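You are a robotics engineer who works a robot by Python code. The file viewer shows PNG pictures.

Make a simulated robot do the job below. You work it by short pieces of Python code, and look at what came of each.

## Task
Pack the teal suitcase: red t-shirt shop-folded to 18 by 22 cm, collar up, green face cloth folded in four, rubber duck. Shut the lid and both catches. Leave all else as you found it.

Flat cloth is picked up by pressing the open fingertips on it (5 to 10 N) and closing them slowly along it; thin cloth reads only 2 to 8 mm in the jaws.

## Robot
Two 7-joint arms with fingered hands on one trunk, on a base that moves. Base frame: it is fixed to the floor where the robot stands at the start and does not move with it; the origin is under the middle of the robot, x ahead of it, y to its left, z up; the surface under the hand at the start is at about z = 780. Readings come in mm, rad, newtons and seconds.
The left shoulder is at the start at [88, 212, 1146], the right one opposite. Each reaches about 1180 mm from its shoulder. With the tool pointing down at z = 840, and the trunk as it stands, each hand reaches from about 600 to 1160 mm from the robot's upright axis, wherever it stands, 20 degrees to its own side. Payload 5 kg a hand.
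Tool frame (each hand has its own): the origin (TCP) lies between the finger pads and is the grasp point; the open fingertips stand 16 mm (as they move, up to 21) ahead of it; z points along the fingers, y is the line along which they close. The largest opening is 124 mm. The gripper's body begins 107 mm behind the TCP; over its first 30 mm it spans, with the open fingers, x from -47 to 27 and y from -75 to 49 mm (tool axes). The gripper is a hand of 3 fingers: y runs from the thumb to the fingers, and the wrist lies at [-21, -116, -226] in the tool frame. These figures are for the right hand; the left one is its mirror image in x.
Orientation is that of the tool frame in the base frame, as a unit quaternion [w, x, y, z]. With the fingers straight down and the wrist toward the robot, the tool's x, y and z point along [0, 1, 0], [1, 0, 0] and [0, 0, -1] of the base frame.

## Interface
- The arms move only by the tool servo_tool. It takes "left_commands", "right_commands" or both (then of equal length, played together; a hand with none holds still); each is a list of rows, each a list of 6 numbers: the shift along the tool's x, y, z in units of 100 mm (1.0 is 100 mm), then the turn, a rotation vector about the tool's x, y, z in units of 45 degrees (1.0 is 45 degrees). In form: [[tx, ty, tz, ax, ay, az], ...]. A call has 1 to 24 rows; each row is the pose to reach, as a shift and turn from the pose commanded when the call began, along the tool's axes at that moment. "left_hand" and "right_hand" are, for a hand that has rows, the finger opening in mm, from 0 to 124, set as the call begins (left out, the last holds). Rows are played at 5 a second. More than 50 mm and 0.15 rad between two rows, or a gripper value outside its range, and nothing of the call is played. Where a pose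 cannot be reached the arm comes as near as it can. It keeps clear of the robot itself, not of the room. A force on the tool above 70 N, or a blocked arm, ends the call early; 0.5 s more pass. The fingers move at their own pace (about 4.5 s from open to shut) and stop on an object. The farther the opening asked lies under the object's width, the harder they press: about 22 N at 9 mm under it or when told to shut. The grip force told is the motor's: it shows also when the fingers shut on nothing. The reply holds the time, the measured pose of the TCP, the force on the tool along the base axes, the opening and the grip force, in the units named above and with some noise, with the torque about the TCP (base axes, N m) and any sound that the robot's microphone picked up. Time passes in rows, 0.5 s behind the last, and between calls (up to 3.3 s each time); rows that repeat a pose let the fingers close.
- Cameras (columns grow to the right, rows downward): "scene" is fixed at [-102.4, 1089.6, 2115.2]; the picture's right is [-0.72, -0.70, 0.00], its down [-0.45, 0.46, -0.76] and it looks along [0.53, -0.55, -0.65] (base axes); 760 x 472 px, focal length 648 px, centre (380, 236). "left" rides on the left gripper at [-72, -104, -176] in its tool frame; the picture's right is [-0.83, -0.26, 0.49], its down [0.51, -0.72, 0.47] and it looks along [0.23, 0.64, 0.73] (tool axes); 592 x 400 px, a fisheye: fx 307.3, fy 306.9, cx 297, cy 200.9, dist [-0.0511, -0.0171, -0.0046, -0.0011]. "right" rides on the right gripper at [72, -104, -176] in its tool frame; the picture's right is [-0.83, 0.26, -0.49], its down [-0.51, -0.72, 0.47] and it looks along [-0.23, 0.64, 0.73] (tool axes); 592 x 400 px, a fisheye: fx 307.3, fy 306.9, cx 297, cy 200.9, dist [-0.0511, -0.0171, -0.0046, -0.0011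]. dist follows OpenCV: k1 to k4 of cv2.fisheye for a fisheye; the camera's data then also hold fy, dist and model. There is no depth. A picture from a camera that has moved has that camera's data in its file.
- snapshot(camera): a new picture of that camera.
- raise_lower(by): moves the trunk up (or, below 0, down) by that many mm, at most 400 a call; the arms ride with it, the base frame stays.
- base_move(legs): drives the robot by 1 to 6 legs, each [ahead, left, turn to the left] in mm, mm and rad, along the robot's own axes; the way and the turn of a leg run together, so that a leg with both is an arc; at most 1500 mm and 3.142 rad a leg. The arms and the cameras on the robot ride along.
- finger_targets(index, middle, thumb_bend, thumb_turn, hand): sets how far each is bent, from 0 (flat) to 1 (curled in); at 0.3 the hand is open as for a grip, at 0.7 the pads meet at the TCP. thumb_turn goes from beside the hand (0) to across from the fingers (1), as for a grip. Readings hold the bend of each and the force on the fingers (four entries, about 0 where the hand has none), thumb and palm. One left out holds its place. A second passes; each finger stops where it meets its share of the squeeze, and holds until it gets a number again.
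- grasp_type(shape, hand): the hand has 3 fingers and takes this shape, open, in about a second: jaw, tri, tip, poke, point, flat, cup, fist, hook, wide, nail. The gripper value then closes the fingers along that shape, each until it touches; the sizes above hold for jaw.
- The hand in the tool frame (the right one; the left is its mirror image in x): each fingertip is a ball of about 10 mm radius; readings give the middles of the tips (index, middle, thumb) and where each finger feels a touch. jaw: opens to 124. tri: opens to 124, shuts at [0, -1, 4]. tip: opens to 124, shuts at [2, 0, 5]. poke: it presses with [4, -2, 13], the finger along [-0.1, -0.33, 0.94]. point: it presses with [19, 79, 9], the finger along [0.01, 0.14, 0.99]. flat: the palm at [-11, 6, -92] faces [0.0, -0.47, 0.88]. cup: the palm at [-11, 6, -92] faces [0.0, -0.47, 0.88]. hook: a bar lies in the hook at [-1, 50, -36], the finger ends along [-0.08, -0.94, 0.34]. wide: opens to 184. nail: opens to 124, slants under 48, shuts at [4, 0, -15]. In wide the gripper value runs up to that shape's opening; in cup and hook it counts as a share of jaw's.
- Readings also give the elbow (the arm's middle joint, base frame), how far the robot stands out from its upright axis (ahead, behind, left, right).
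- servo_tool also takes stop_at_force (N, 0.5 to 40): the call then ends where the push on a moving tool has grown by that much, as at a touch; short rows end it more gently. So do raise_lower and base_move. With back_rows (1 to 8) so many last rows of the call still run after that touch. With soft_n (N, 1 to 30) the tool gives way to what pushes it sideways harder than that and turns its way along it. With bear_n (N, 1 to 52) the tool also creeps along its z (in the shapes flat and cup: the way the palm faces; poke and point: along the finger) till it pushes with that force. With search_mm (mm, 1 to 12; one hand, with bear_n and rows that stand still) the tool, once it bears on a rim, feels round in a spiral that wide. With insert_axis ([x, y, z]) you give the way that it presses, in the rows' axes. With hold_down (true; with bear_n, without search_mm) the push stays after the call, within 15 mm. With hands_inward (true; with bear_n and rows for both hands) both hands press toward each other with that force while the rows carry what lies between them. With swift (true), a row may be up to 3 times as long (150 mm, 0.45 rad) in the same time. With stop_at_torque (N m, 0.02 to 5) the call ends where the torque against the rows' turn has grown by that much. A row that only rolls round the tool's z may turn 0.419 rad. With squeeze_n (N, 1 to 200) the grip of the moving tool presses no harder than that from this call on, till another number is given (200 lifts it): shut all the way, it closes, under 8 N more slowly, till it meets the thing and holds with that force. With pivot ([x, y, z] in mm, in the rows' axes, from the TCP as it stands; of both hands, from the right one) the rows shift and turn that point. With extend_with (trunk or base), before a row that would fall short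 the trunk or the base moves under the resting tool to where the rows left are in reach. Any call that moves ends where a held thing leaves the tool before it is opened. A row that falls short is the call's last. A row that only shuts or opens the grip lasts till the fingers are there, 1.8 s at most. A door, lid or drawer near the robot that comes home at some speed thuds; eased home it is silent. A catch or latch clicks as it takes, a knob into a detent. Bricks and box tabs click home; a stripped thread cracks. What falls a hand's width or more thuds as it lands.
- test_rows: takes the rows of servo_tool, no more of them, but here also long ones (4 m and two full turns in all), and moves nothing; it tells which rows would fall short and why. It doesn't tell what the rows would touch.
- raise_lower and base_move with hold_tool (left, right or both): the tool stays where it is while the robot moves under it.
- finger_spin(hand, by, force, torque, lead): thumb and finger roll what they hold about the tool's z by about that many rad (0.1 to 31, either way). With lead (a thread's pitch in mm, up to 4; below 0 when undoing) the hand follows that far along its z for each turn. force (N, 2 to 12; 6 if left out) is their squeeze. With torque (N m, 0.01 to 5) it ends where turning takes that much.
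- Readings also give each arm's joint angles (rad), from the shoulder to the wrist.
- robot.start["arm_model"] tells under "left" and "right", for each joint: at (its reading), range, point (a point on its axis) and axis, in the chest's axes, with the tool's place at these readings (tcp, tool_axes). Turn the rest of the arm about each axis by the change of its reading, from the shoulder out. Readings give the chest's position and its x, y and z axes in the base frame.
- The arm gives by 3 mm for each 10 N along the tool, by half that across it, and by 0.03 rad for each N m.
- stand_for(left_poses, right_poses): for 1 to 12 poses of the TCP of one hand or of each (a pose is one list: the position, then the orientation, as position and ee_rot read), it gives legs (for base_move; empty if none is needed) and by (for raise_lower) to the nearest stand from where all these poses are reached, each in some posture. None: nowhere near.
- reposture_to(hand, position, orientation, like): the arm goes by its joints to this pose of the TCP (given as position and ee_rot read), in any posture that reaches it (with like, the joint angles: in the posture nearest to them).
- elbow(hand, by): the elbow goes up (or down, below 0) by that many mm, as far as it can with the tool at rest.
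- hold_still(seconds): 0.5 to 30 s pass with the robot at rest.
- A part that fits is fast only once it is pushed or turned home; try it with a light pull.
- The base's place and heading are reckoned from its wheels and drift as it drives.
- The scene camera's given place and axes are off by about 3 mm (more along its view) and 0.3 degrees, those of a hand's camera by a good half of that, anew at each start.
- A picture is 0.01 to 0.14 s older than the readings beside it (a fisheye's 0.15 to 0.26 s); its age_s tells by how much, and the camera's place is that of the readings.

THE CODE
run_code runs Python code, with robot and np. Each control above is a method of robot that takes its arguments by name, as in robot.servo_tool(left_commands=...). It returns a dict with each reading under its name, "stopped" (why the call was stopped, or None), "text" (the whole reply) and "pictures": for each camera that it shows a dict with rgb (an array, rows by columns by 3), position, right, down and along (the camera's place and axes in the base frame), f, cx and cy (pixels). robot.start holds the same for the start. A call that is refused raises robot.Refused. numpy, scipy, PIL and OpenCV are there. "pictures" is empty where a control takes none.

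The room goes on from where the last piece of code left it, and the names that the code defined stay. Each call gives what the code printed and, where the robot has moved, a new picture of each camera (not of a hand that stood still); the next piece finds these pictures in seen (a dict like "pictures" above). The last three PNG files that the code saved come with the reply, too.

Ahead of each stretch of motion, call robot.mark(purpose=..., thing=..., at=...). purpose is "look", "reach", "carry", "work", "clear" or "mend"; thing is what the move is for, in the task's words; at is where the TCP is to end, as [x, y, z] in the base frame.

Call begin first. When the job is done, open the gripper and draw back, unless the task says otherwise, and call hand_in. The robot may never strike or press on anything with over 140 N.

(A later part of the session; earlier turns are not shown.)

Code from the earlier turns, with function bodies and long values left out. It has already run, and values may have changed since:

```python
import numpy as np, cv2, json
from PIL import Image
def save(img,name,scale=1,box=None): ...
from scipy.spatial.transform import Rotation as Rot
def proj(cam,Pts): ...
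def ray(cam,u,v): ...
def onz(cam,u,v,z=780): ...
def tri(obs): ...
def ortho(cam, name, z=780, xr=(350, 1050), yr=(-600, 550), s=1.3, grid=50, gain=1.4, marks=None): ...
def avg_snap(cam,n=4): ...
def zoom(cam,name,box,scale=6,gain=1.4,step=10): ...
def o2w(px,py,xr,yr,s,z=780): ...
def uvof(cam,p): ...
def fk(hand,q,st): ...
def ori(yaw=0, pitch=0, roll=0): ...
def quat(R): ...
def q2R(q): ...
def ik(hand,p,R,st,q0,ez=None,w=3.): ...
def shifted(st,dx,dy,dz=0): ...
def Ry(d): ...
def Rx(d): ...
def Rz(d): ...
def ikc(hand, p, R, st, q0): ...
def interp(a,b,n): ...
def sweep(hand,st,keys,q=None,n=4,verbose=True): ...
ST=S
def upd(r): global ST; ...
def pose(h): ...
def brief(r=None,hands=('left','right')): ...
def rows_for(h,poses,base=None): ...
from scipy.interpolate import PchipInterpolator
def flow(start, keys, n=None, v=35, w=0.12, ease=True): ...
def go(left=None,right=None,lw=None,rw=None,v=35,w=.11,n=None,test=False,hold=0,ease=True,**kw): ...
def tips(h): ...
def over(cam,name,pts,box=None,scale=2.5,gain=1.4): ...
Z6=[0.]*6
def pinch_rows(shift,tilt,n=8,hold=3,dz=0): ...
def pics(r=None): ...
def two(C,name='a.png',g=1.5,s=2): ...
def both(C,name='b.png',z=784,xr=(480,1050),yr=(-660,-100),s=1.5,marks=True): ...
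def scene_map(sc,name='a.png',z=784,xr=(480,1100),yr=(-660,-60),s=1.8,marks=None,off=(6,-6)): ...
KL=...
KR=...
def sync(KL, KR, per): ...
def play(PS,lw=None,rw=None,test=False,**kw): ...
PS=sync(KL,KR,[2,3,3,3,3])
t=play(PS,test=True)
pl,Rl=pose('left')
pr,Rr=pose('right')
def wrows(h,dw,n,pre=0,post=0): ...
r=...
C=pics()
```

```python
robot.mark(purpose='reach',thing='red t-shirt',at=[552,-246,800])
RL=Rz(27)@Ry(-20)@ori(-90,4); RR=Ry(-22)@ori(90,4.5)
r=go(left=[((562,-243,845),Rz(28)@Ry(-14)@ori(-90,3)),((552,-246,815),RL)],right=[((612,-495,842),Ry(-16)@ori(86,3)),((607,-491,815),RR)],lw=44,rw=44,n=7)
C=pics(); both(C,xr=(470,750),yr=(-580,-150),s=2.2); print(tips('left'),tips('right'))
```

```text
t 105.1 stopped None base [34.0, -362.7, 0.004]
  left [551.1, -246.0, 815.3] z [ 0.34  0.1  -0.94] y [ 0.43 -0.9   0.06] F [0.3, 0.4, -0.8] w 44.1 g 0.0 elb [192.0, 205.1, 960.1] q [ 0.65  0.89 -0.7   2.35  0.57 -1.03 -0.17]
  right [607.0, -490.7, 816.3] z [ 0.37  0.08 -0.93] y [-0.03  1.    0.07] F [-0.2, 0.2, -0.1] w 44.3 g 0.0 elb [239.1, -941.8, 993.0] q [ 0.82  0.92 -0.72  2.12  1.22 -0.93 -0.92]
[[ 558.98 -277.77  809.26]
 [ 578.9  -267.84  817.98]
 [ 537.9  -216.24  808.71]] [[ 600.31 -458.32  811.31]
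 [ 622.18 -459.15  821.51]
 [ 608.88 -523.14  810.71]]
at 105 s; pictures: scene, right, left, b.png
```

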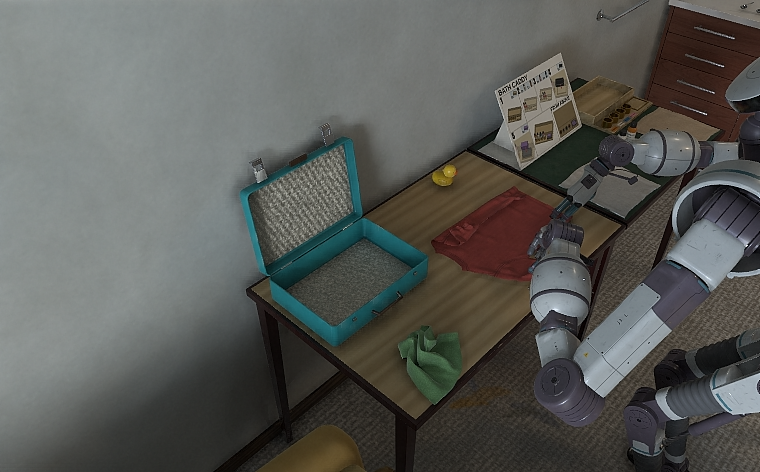

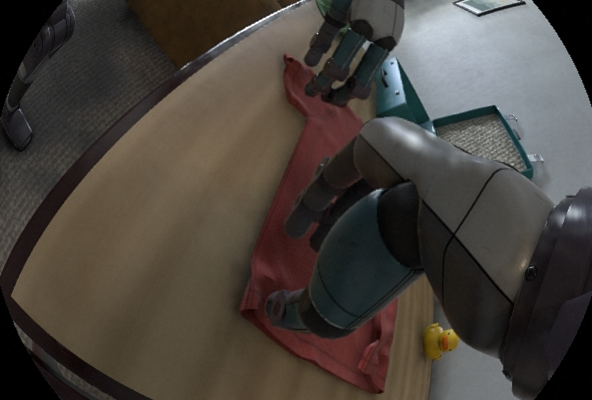

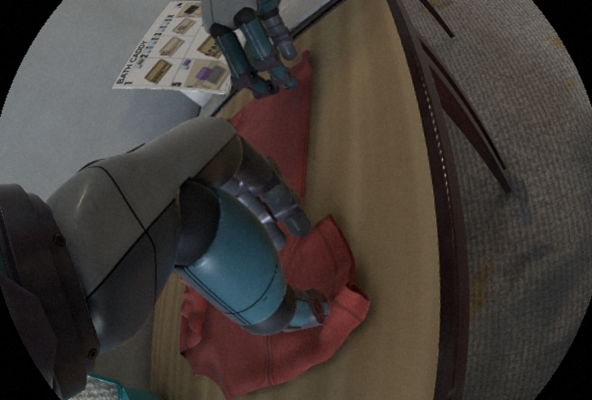

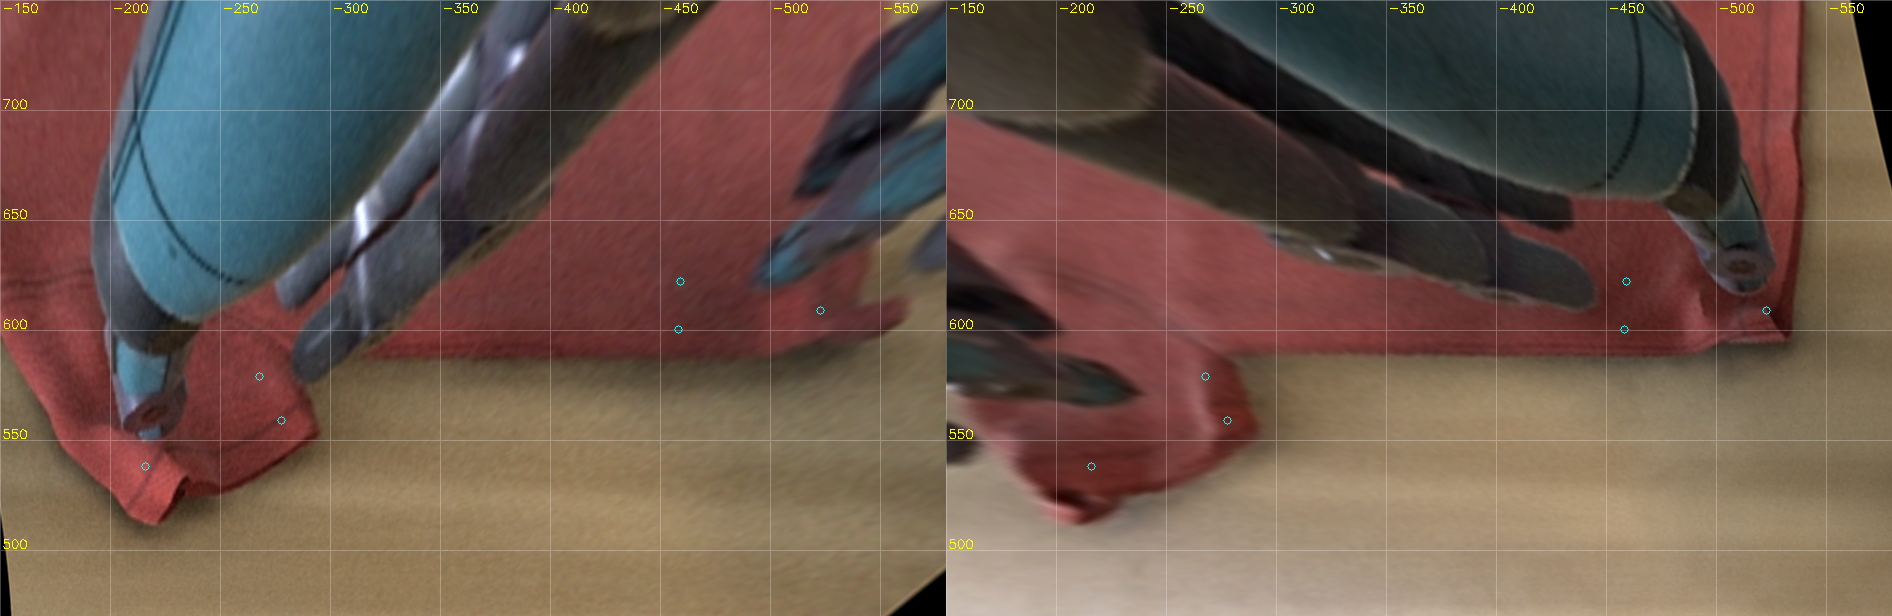

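```python
robot.mark(purpose='work',thing='red t-shirt',at=[550,-245,798])
r=go(left=[((547,-245,803),RL)],right=[((606,-491,804),RR)],n=3)
r=upd(robot.servo_tool(left_commands=[Z6]*5,right_commands=[Z6]*5,bear_n=8)); brief(r)
r=upd(robot.servo_tool(left_commands=pinch_rows(8,2,7,3),right_commands=pinch_rows(19,2,7,3),left_hand=0,right_hand=0,bear_n=8)); brief(r); print(r['left_fingertips'],r['right_fingertips'])
C=pics(); two(C,s=2.2); both(C,xr=(470,900),yr=(-580,-100),s=1.8)
```

```text
t 106.2 stopped None base [34.0, -362.6, 0.004]
  left [547.6, -245.1, 802.9] z [ 0.33  0.09 -0.94] y [ 0.43 -0.9   0.07] F [0.2, 0.8, -0.6] w 44.1 g 0.0 elb [184.9, 206.0, 959.0] q [ 0.63  0.89 -0.71  2.34  0.56 -1.   -0.17]
  right [605.6, -491.4, 803.0] z [ 0.37  0.07 -0.92] y [-0.03  1.    0.07] F [-0.5, 0.1, 0.1] w 44.3 g 0.1 elb [236.0, -941.0, 989.0] q [ 0.81  0.92 -0.73  2.11  1.2  -0.91 -0.93]
t 107.7 stopped None base [34.0, -362.7, 0.004]
  left [549.2, -245.0, 798.0] z [ 0.33  0.1  -0.94] y [ 0.43 -0.9   0.06] F [-1.5, -0.1, 7.7] w 44.5 g 0.0 elb [186.0, 204.0, 955.9] q [ 0.63  0.88 -0.71  2.33  0.56 -1.   -0.17]
  right [606.8, -491.3, 800.2] z [ 0.38  0.07 -0.92] y [-0.03  1.    0.06] F [-2.5, -0.2, 8.2] w 45.2 g 0.0 elb [237.0, -939.1, 987.0] q [ 0.81  0.92 -0.74  2.1   1.19 -0.92 -0.93]
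   > left_touch: [[-13.7, 32.3, 16.5], -, [-4.6, -36.8, 16.1]]
   > right_touch: [-, -, [4.0, -36.3, 15.7]]
t 110.2 stopped None base [34.0, -362.6, 0.004]
  left [552.9, -252.1, 797.7] z [ 0.35  0.06 -0.94] y [ 0.42 -0.9   0.1 ] F [-1.3, -0.2, 5.6] w 0.0 g 22.3 elb [184.0, 203.0, 954.9] q [ 0.62  0.88 -0.71  2.32  0.57 -0.95 -0.18]
  right [607.7, -470.2, 801.2] z [ 0.37  0.12 -0.92] y [-0.05  0.99  0.11] F [0.8, 2.4, 9.7] w 0.0 g 0.8 elb [242.0, -928.9, 976.9] q [ 0.81  0.88 -0.74  2.09  1.22 -0.9  -0.96]
   > left_touch: [[-10.0, 12.8, 15.8], -, -]
   > right_touch: [[14.0, 10.0, 16.7], -, -]
[[-5.5, 6.6, 6.2], [15.1, -0.2, 3.1], [2.9, -8.6, 4.3]] [[8.8, 7.1, 5.6], [-15.9, 3.3, 5.4], [0.3, -14.7, 4.1]]
at 111 s; pictures: scene, right, left, a.png, b.png
```

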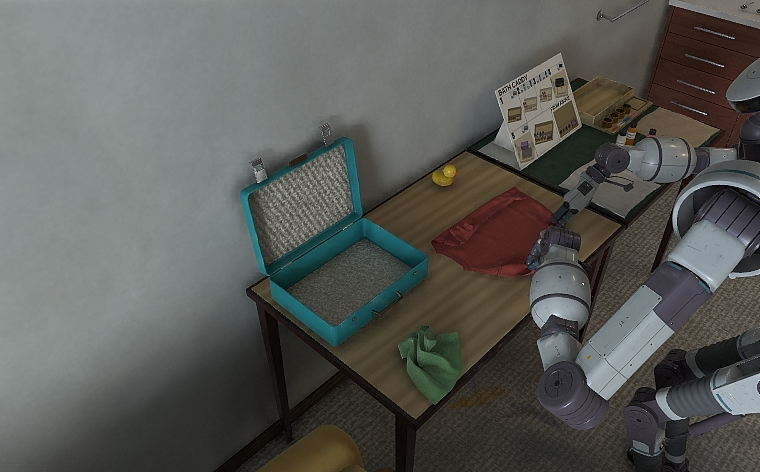

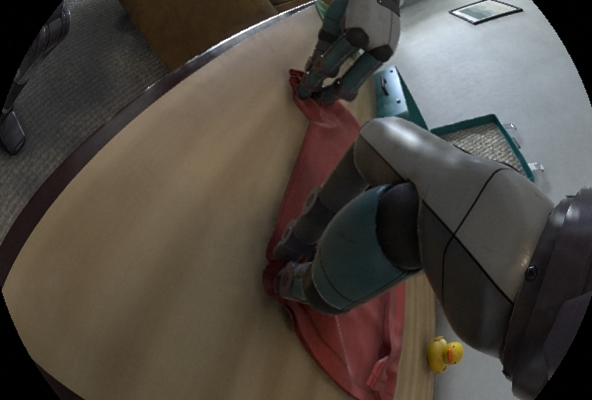

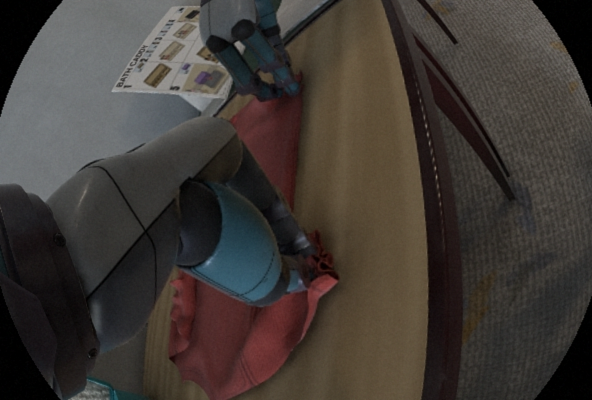

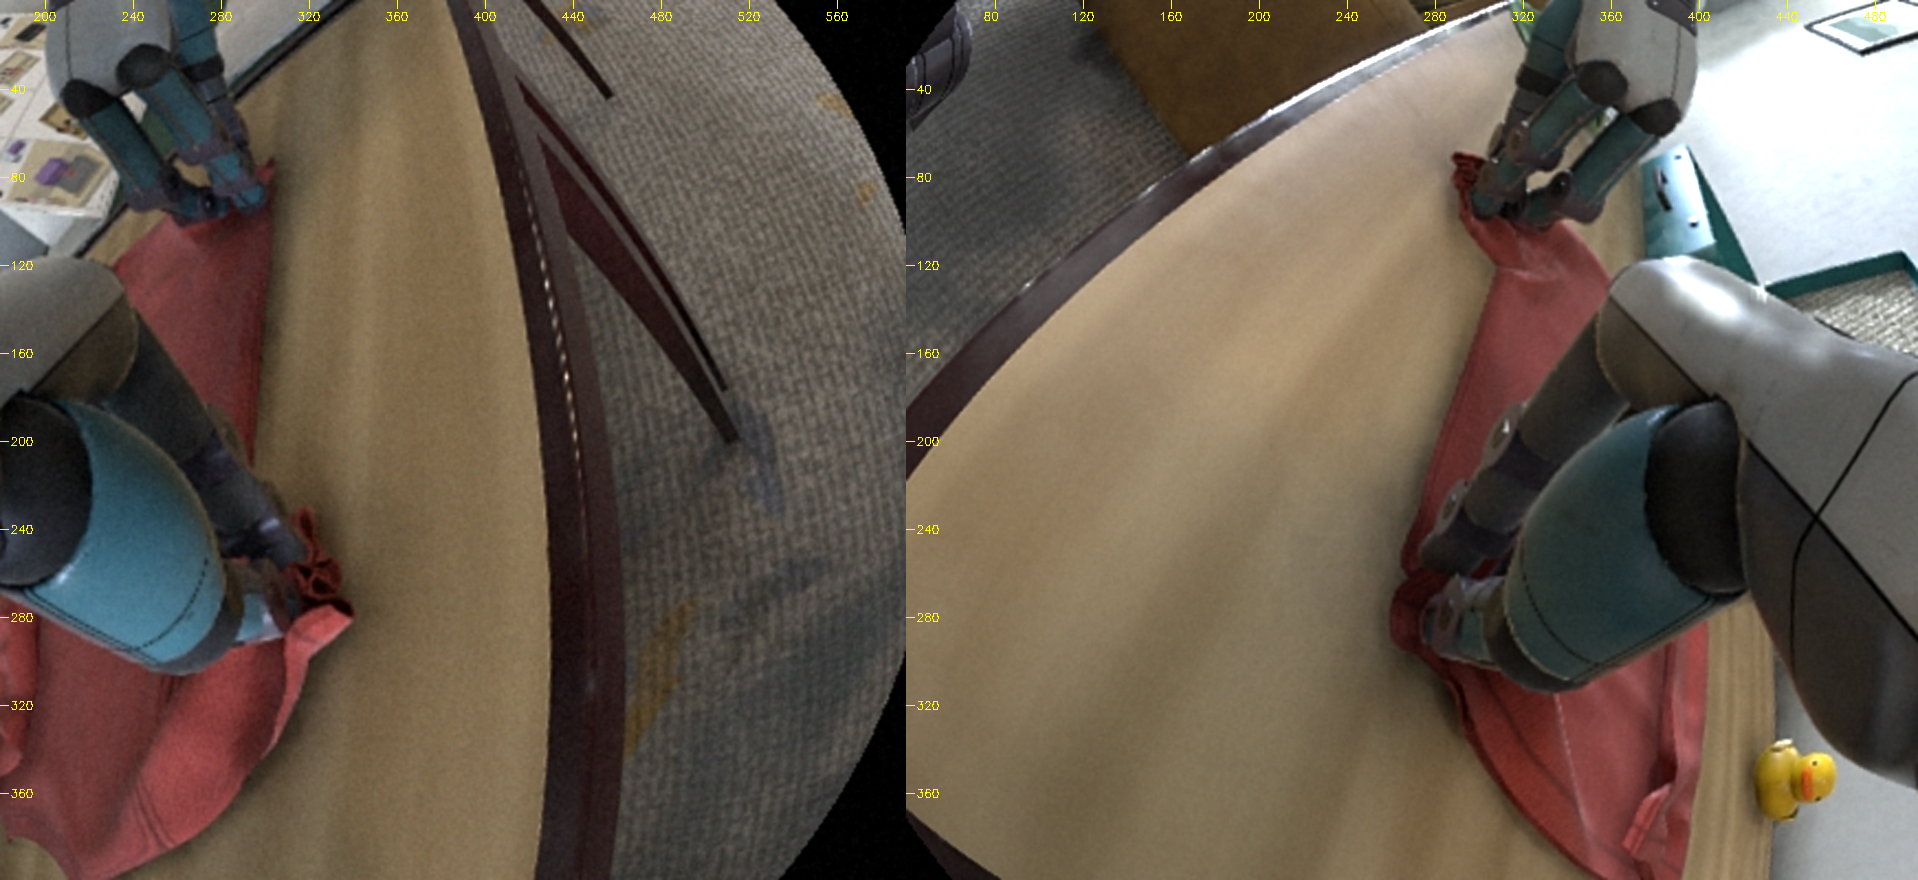

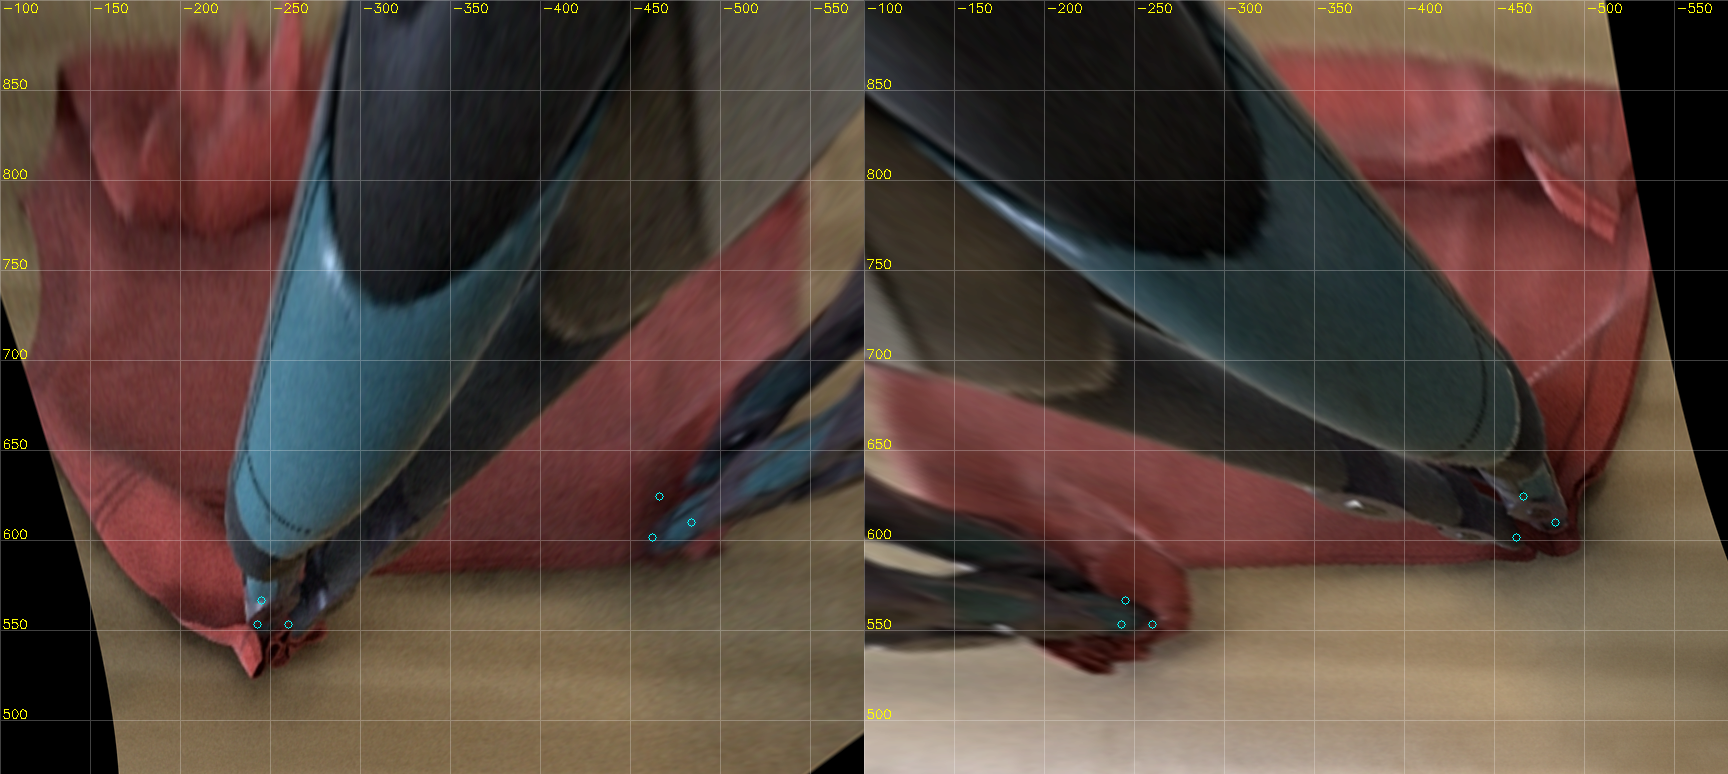

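```python
r=robot.snapshot(camera='right'); print(r['text'][:1500])
KL=[((566,-251,835),Rz(22)@Ry(-10)@ori(-90,3)),((602,-250,870),Rz(14)@Ry(4)@ori(-90)),((660,-248,886),Rz(5)@Ry(20)@ori(-90)),((712,-247,860),Ry(34)@ori(-92)),((735,-246,822),Ry(42)@ori(-94))]
KR=[((612,-471,815),Ry(-12)@ori(90,4)),((628,-472,832),Ry(3)@ori(90,2)),((655,-473,839),Ry(19)@ori(90)),((680,-474,830),Ry(33)@ori(90)),((690,-475,815),Ry(43)@ori(90))]
PS=sync(KL,KR,[3,3,3,3,3]); t=play(PS,test=True)
```

```text
taken
15 every row is in reach
left fingertips at the last pose, as now bent (base frame): [[729.0, -252.0, 818.0], [746.0, -247.0, 806.0], [737.0, -237.0, 813.0]]
right fingertips at the last pose, as now bent (base frame): [[681.0, -471.0, 812.0], [698.0, -475.0, 796.0], [688.0, -489.0, 807.0]]
at 111 s; pictures: scene
```

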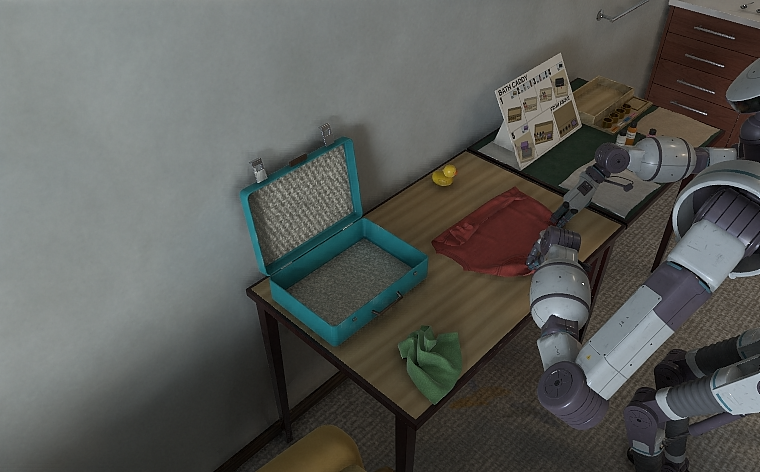

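```python
robot.mark(purpose='work',thing='red t-shirt',at=[735,-246,822])
r=go(left=[((556,-252,812),Rz(26)@Ry(-17)@ori(-90,4))],right=[((608,-470,809),Ry(-19)@ori(90,5))],n=2,ease=False)
print(r['left_fingertips'],r['right_fingertips'])
if r['left_gripper_force']>12 and r['right_gripper_force']>12:
    KL[-1]=((735,-246,824),KL[-1][1]); KR[-1]=((690,-475,818),KR[-1][1]); KR[0]=((613,-471,818),KR[0][1])
    r=play(sync(KL,KR,[2,3,3,3,3])); print(r['left_fingertips'],r['right_fingertips'])
C=pics(); two(C,s=2.2); both(C,xr=(550,950),yr=(-600,-60),s=1.6,z=790); scene_map(avg_snap('scene',3),'c.png',xr=(500,1000),z=790);
```

```text
t 111.8 stopped None base [33.9, -362.7, 0.004]
  left [557.1, -251.2, 809.2] z [ 0.29  0.07 -0.95] y [ 0.42 -0.91  0.06] F [0.3, 0.6, 0.0] w 0.0 g 10.4 elb [203.9, 202.1, 961.1] q [ 0.69  0.88 -0.72  2.31  0.66 -1.02 -0.19]
  right [608.9, -471.4, 804.0] z [ 0.32  0.08 -0.94] y [-0.02  1.    0.08] F [0.1, 0.0, 0.2] w 0.0 g 10.0 elb [254.1, -924.9, 978.1] q [ 0.85  0.87 -0.75  2.08  1.22 -0.97 -0.9 ]
[[-8.7, 5.8, 6.6], [15.0, 1.4, 4.0], [0.8, -10.0, 3.5]] [[10.1, 4.6, 5.3], [-14.6, 0.8, 4.0], [0.3, -14.7, 4.1]]
at 113 s; pictures: scene, right, left, a.png, b.png, c.png
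```

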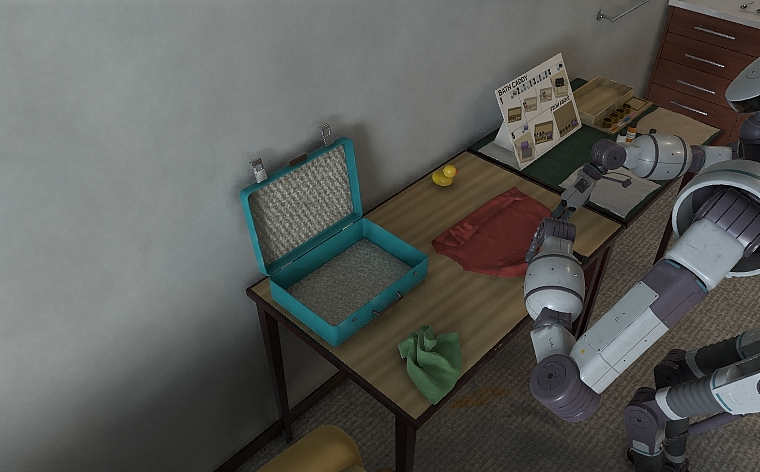

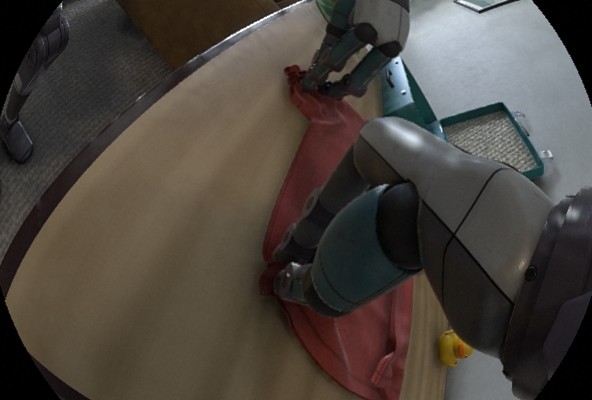

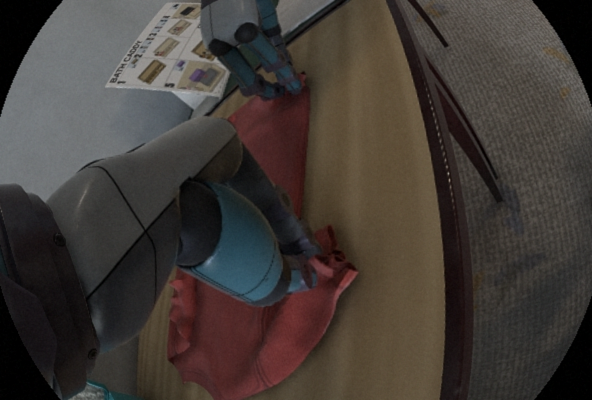

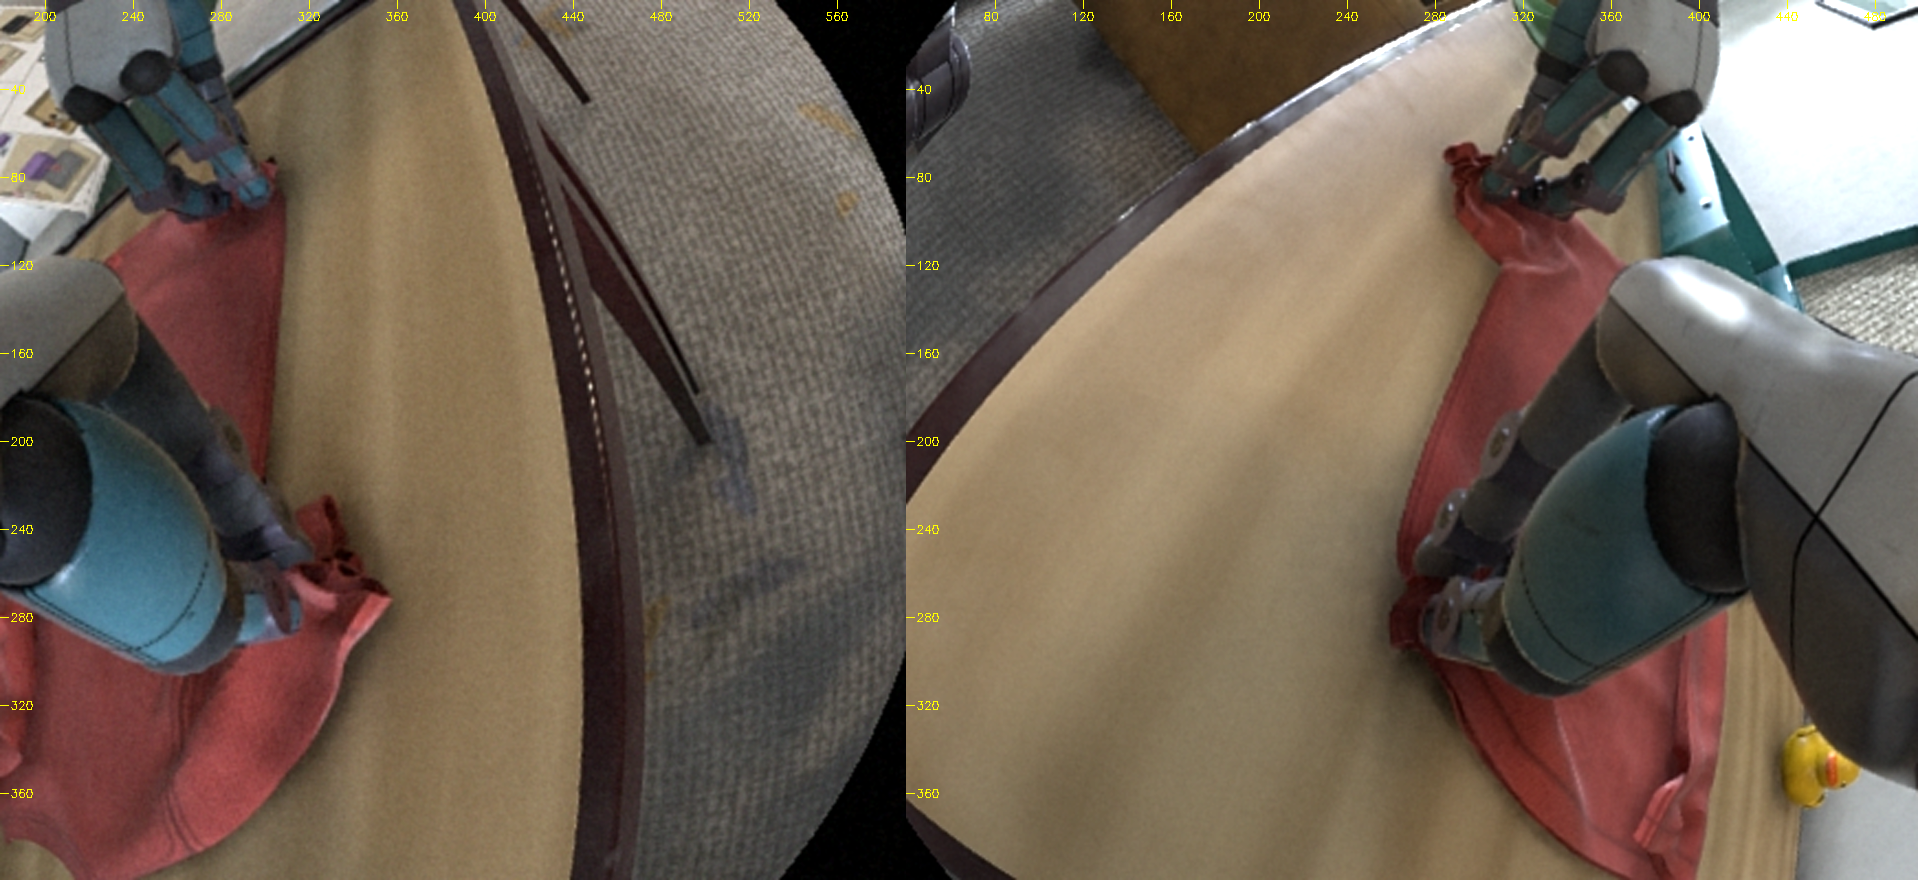

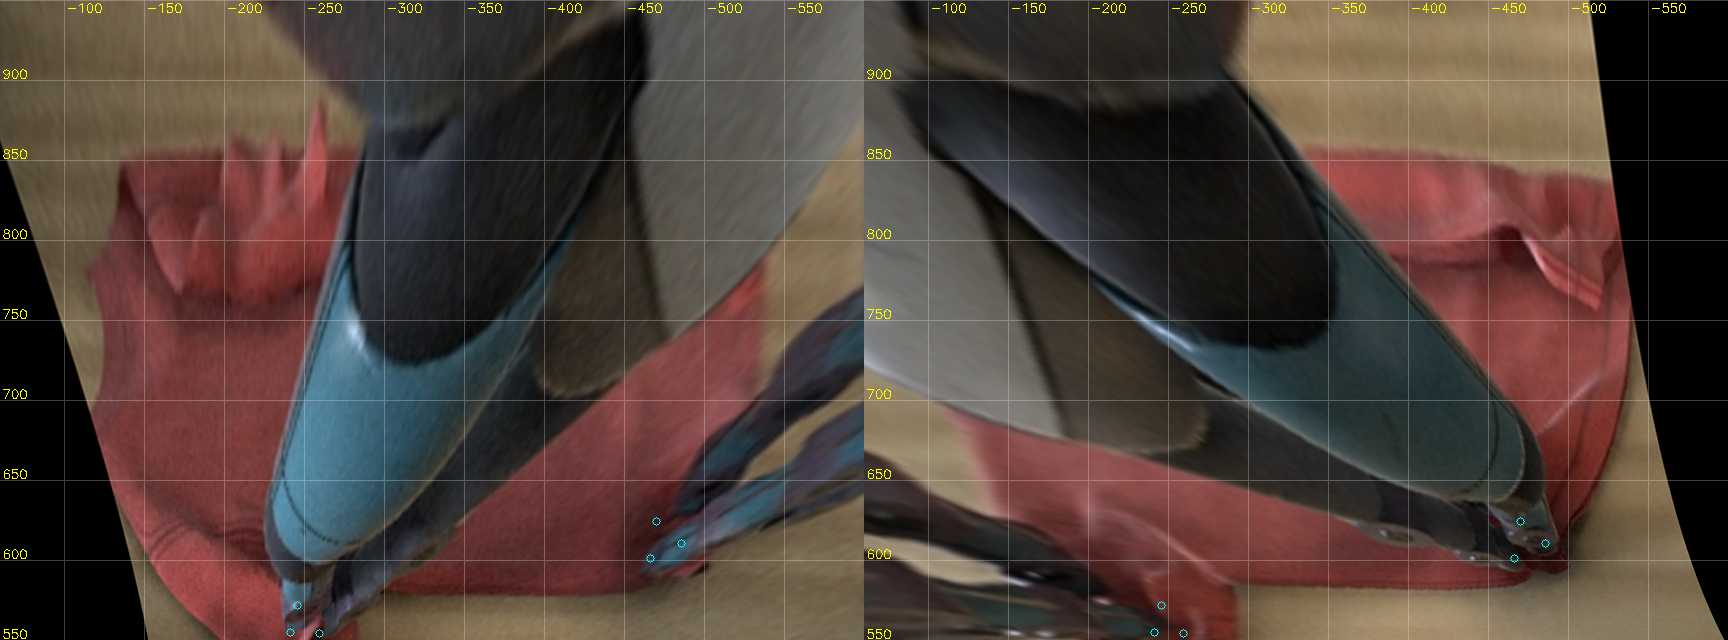

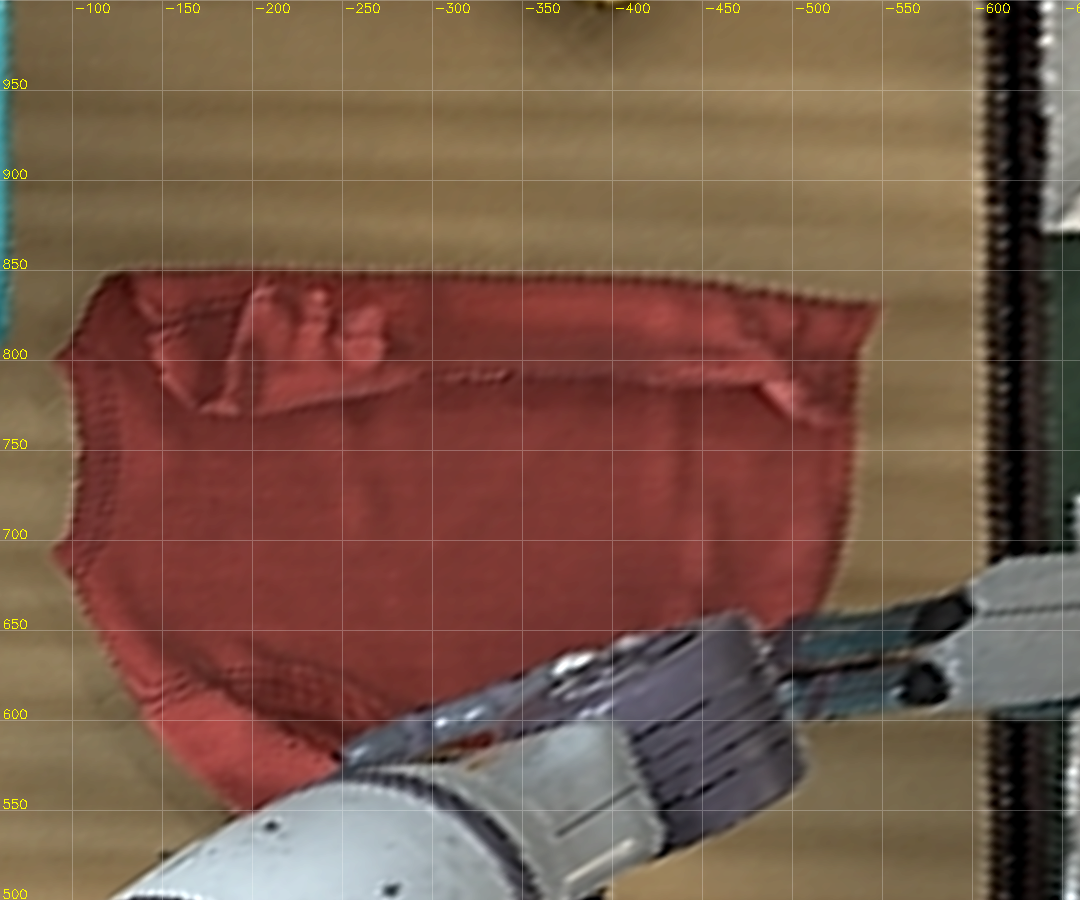

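```python
a=zoom(C['left'],None,(250,190,400,400),5,2.0); b=zoom(C['right'],None,(260,40,380,140),7,1.5); c=zoom(C['right'],None,(240,230,340,310),8.4,1.8)
bb=np.vstack([b,c[:350,:840]]); Image.fromarray(np.hstack([a,bb])).save('a.png')
ortho(C['left'],'b.png',z=790,xr=(480,680),yr=(-350,-100),s=4,gain=2,grid=20,marks=list(tips('left')))
print(tips('left'))
```

```text
[[ 553.96 -259.63  800.72]
 [ 571.76 -245.96  809.88]
 [ 554.65 -241.56  805.46]]
at 113 s; pictures: a.png, b.png
```

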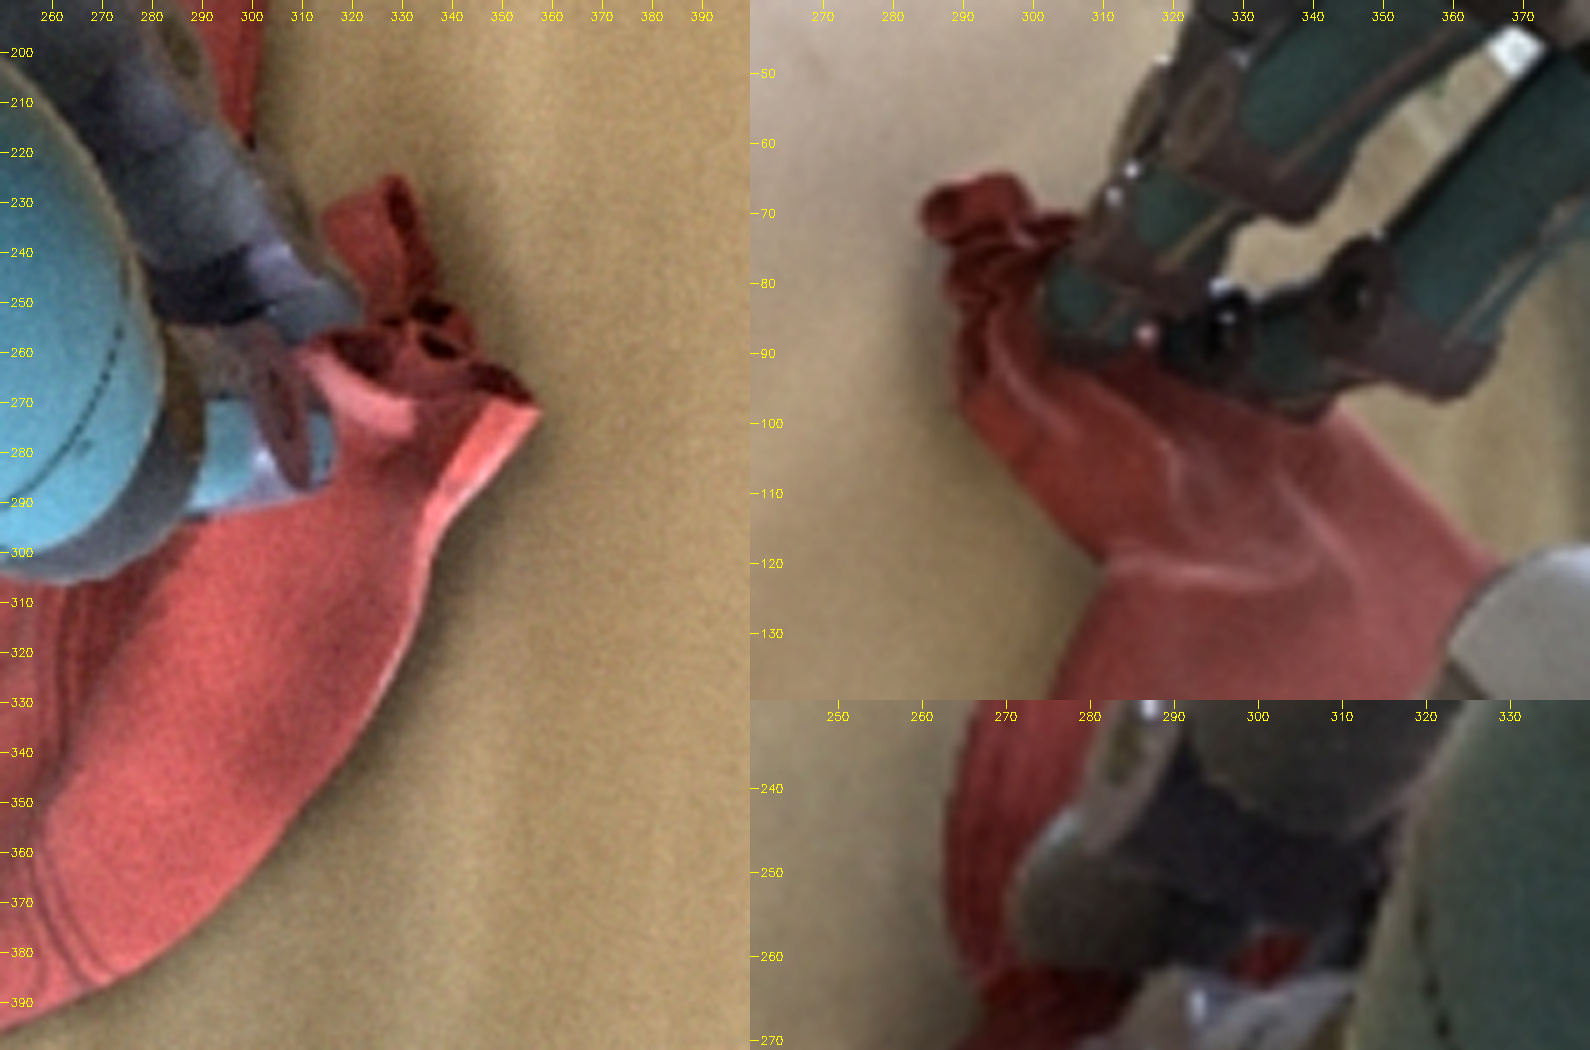

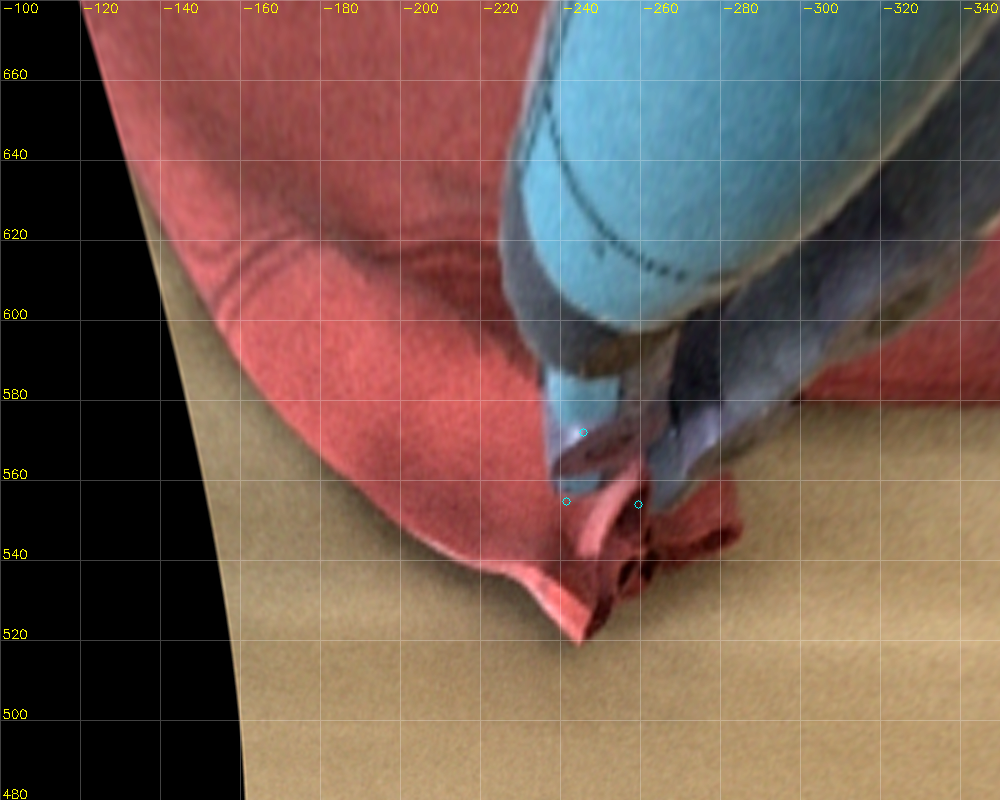

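```python
robot.mark(purpose='mend',thing='red t-shirt',at=[555,-249,797])
RL=ori(-65,1.5)
r=go(left=[((556,-250,816),Rz(25)@Ry(-6)@ori(-90,2)),((554,-249,816),RL),((554,-249,804),RL)],lw=50,n=9,ease=False)
r=upd(robot.servo_tool(left_commands=[Z6]*5,bear_n=8)); brief(r,['left'])
Cp=pics()
r=upd(robot.servo_tool(left_commands=[Z6]*12,left_hand=0,bear_n=8)); brief(r); print(r['left_fingertips'],r['right_fingertips'])
def gaps(h):
    t=np.array(ST[h+'_fingertips']); return np.round([np.linalg.norm(t[0]-t[2])-18,np.linalg.norm(t[1]-t[2])-18],1)
print(gaps('left'),gaps('right'))
C=pics()
Image.fromarray(np.hstack([zoom(Cp['left'],None,(240,170,400,400),4,2.0),zoom(C['left'],None,(240,170,400,400),4,2.0),zoom(C['right'],None,(240,40,380,270),4,1.5)])).save('a.png')
```

```text
t 115.4 stopped None base [34.0, -362.6, 0.004]
  left [554.4, -248.8, 803.2] z [ 0.01 -0.03 -1.  ] y [ 0.42 -0.91  0.03] F [0.2, 0.4, -0.3] w 47.9 g 0.1 elb [232.0, 200.9, 971.1] q [ 0.78  0.88 -0.71  2.18  1.05 -1.09 -0.25]
t 116.9 stopped None base [34.0, -362.7, 0.004]
  left [554.5, -248.5, 796.8] z [ 0.01 -0.02 -1.  ] y [ 0.42 -0.91  0.02] F [-0.5, 1.4, 6.1] w 50.9 g 0.0 elb [232.0, 200.1, 969.0] q [ 0.78  0.87 -0.71  2.17  1.04 -1.09 -0.25]
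t 121.5 stopped None base [34.0, -362.7, 0.004]
  left [554.6, -249.2, 796.3] z [ 0.01 -0.02 -1.  ] y [ 0.42 -0.91  0.03] F [-1.3, 1.4, 9.2] w 0.0 g 21.6 elb [231.0, 199.8, 968.0] q [ 0.78  0.87 -0.71  2.17  1.04 -1.08 -0.25]
  right [608.5, -471.3, 804.4] z [ 0.32  0.08 -0.94] y [-0.02  1.    0.08] F [0.0, 0.6, 0.0] w 0.0 g 9.6 elb [254.1, -924.2, 978.0] q [ 0.85  0.87 -0.75  2.08  1.22 -0.97 -0.9 ]
[[-7.5, -0.8, 2.4], [15.0, -3.1, 1.8], [0.1, -21.2, 2.5]] [[7.8, 2.8, 5.2], [-14.4, 0.0, 4.0], [-1.2, -14.0, 4.3]]
[3.8 5.5] [1.1 1.2]
at 122 s; pictures: scene, left, a.png
```

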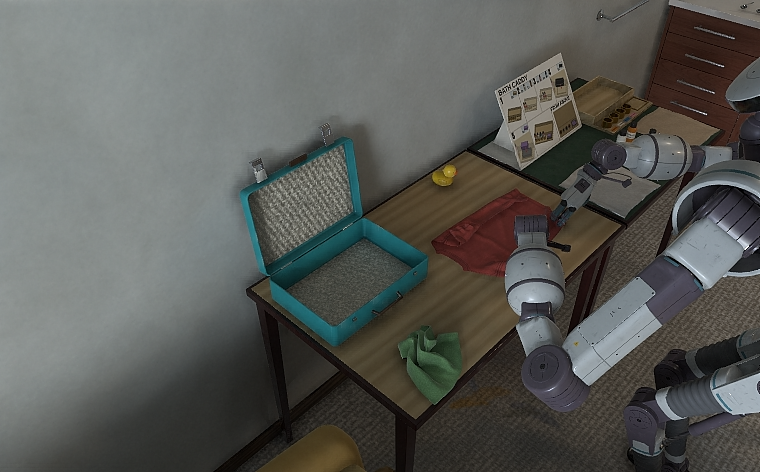

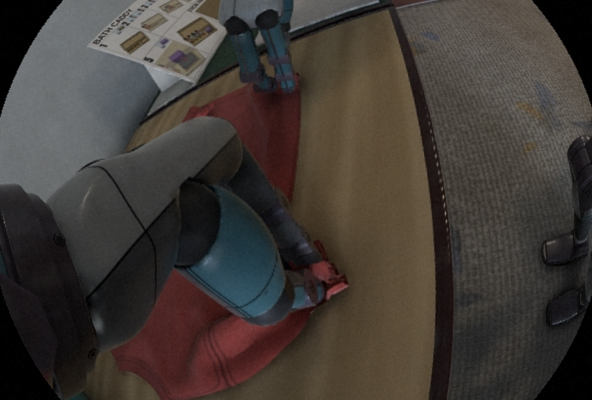

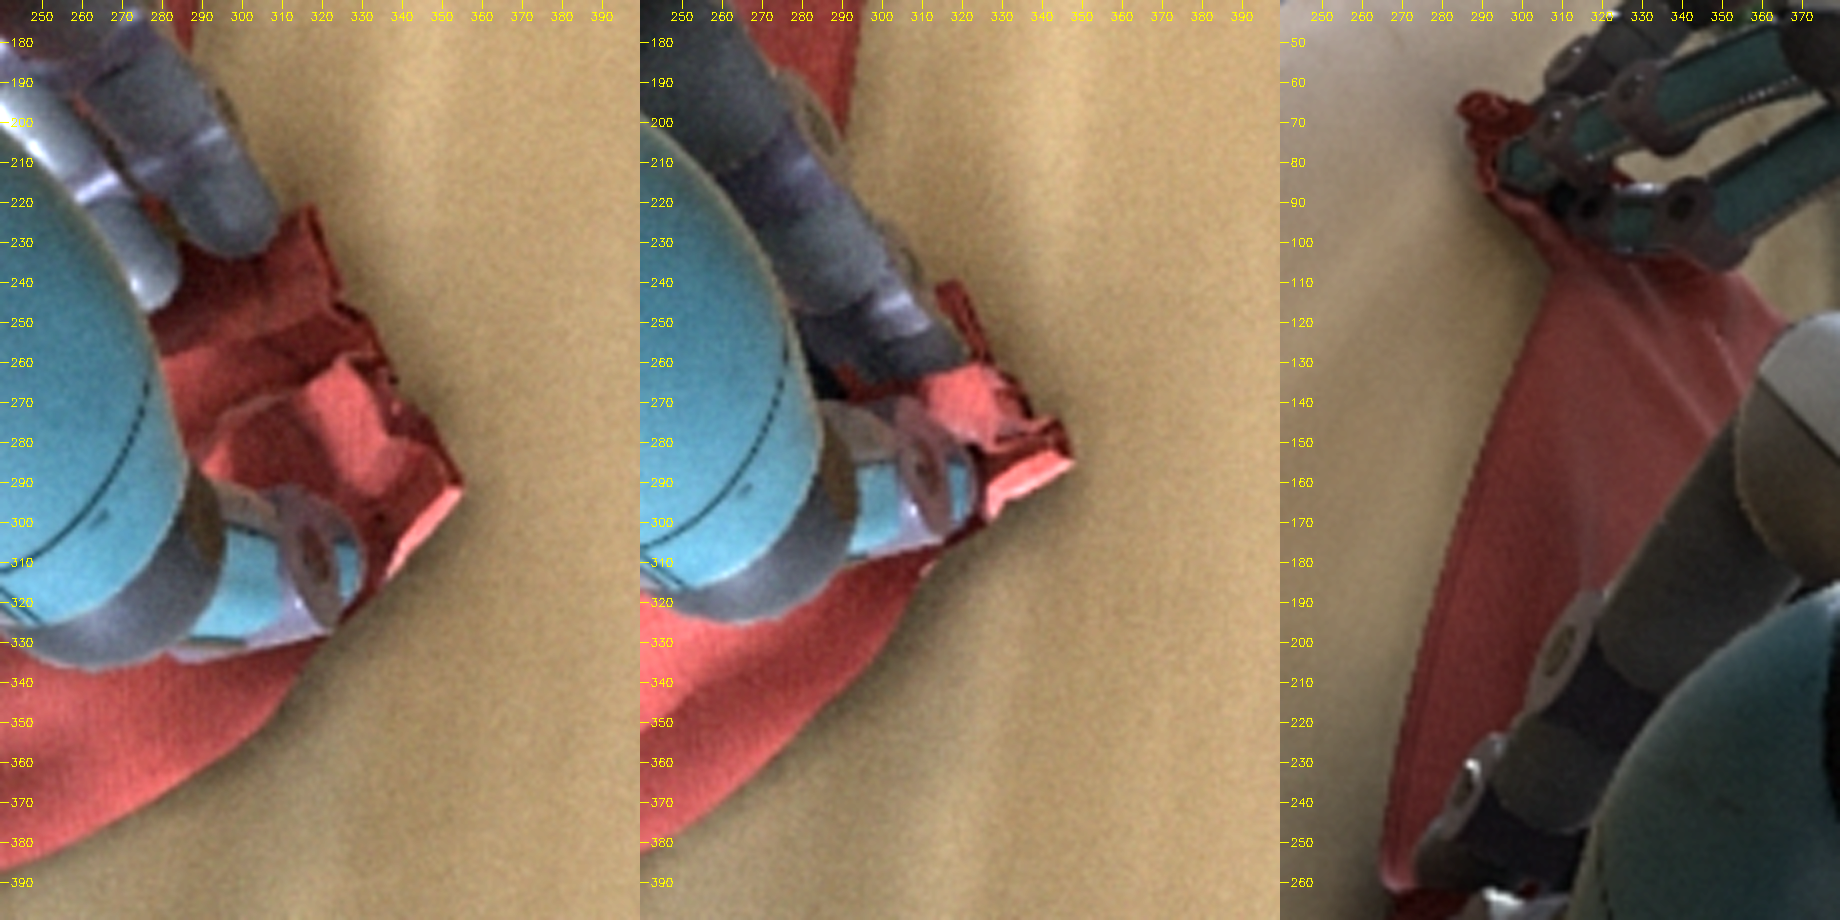

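```python
robot.mark(purpose='mend',thing='red t-shirt',at=[606,-468,799])
RR=Ry(-9)@ori(90,3)
r=go(right=[((607,-471,812),RR),((606,-470,812),RR),((605,-470,803),RR)],rw=32,n=7,ease=False)
r=upd(robot.servo_tool(right_commands=[Z6]*5,bear_n=8)); brief(r,['right'])
Cp=pics()
r=upd(robot.servo_tool(right_commands=pinch_rows(7,1,6,4),right_hand=0,bear_n=8)); brief(r); print(gaps('left'),gaps('right'))
C=pics()
Image.fromarray(np.hstack([zoom(Cp['right'],None,(220,170,380,400),4,2.0),zoom(C['right'],None,(220,170,380,400),4,2.0),zoom(C['left'],None,(200,0,340,230),4,1.8)])).save('a.png')
```

```text
t 123.4 stopped None base [34.0, -362.7, 0.004]
  right [604.7, -469.9, 802.7] z [ 0.16  0.05 -0.99] y [-0.01  1.    0.05] F [-0.1, 0.5, 0.1] w 30.0 g 0.1 elb [282.0, -910.0, 977.1] q [ 0.92  0.83 -0.78  2.02  1.31 -1.11 -0.84]
t 124.5 stopped None base [34.0, -362.7, 0.004]
  right [605.6, -469.8, 800.4] z [ 0.16  0.05 -0.99] y [-0.01  1.    0.05] F [-1.3, -0.6, 7.8] w 30.4 g 0.1 elb [282.0, -909.2, 975.9] q [ 0.92  0.83 -0.78  2.01  1.31 -1.11 -0.84]
t 126.9 stopped None base [34.0, -362.6, 0.004]
  left [554.5, -249.1, 796.3] z [ 0.01 -0.02 -1.  ] y [ 0.42 -0.91  0.03] F [-1.1, 1.4, 8.3] w 0.0 g 22.6 elb [231.0, 199.8, 968.0] q [ 0.78  0.87 -0.71  2.17  1.04 -1.08 -0.25]
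  right [607.0, -462.0, 799.6] z [ 0.16  0.07 -0.99] y [-0.01  1.    0.07] F [1.4, 0.8, 7.5] w 0.0 g 22.1 elb [284.1, -905.0, 972.0] q [ 0.92  0.81 -0.78  2.    1.31 -1.1  -0.84]
[3.8 5.5] [0.5 0.9]
at 127 s; pictures: scene, right, a.png
```

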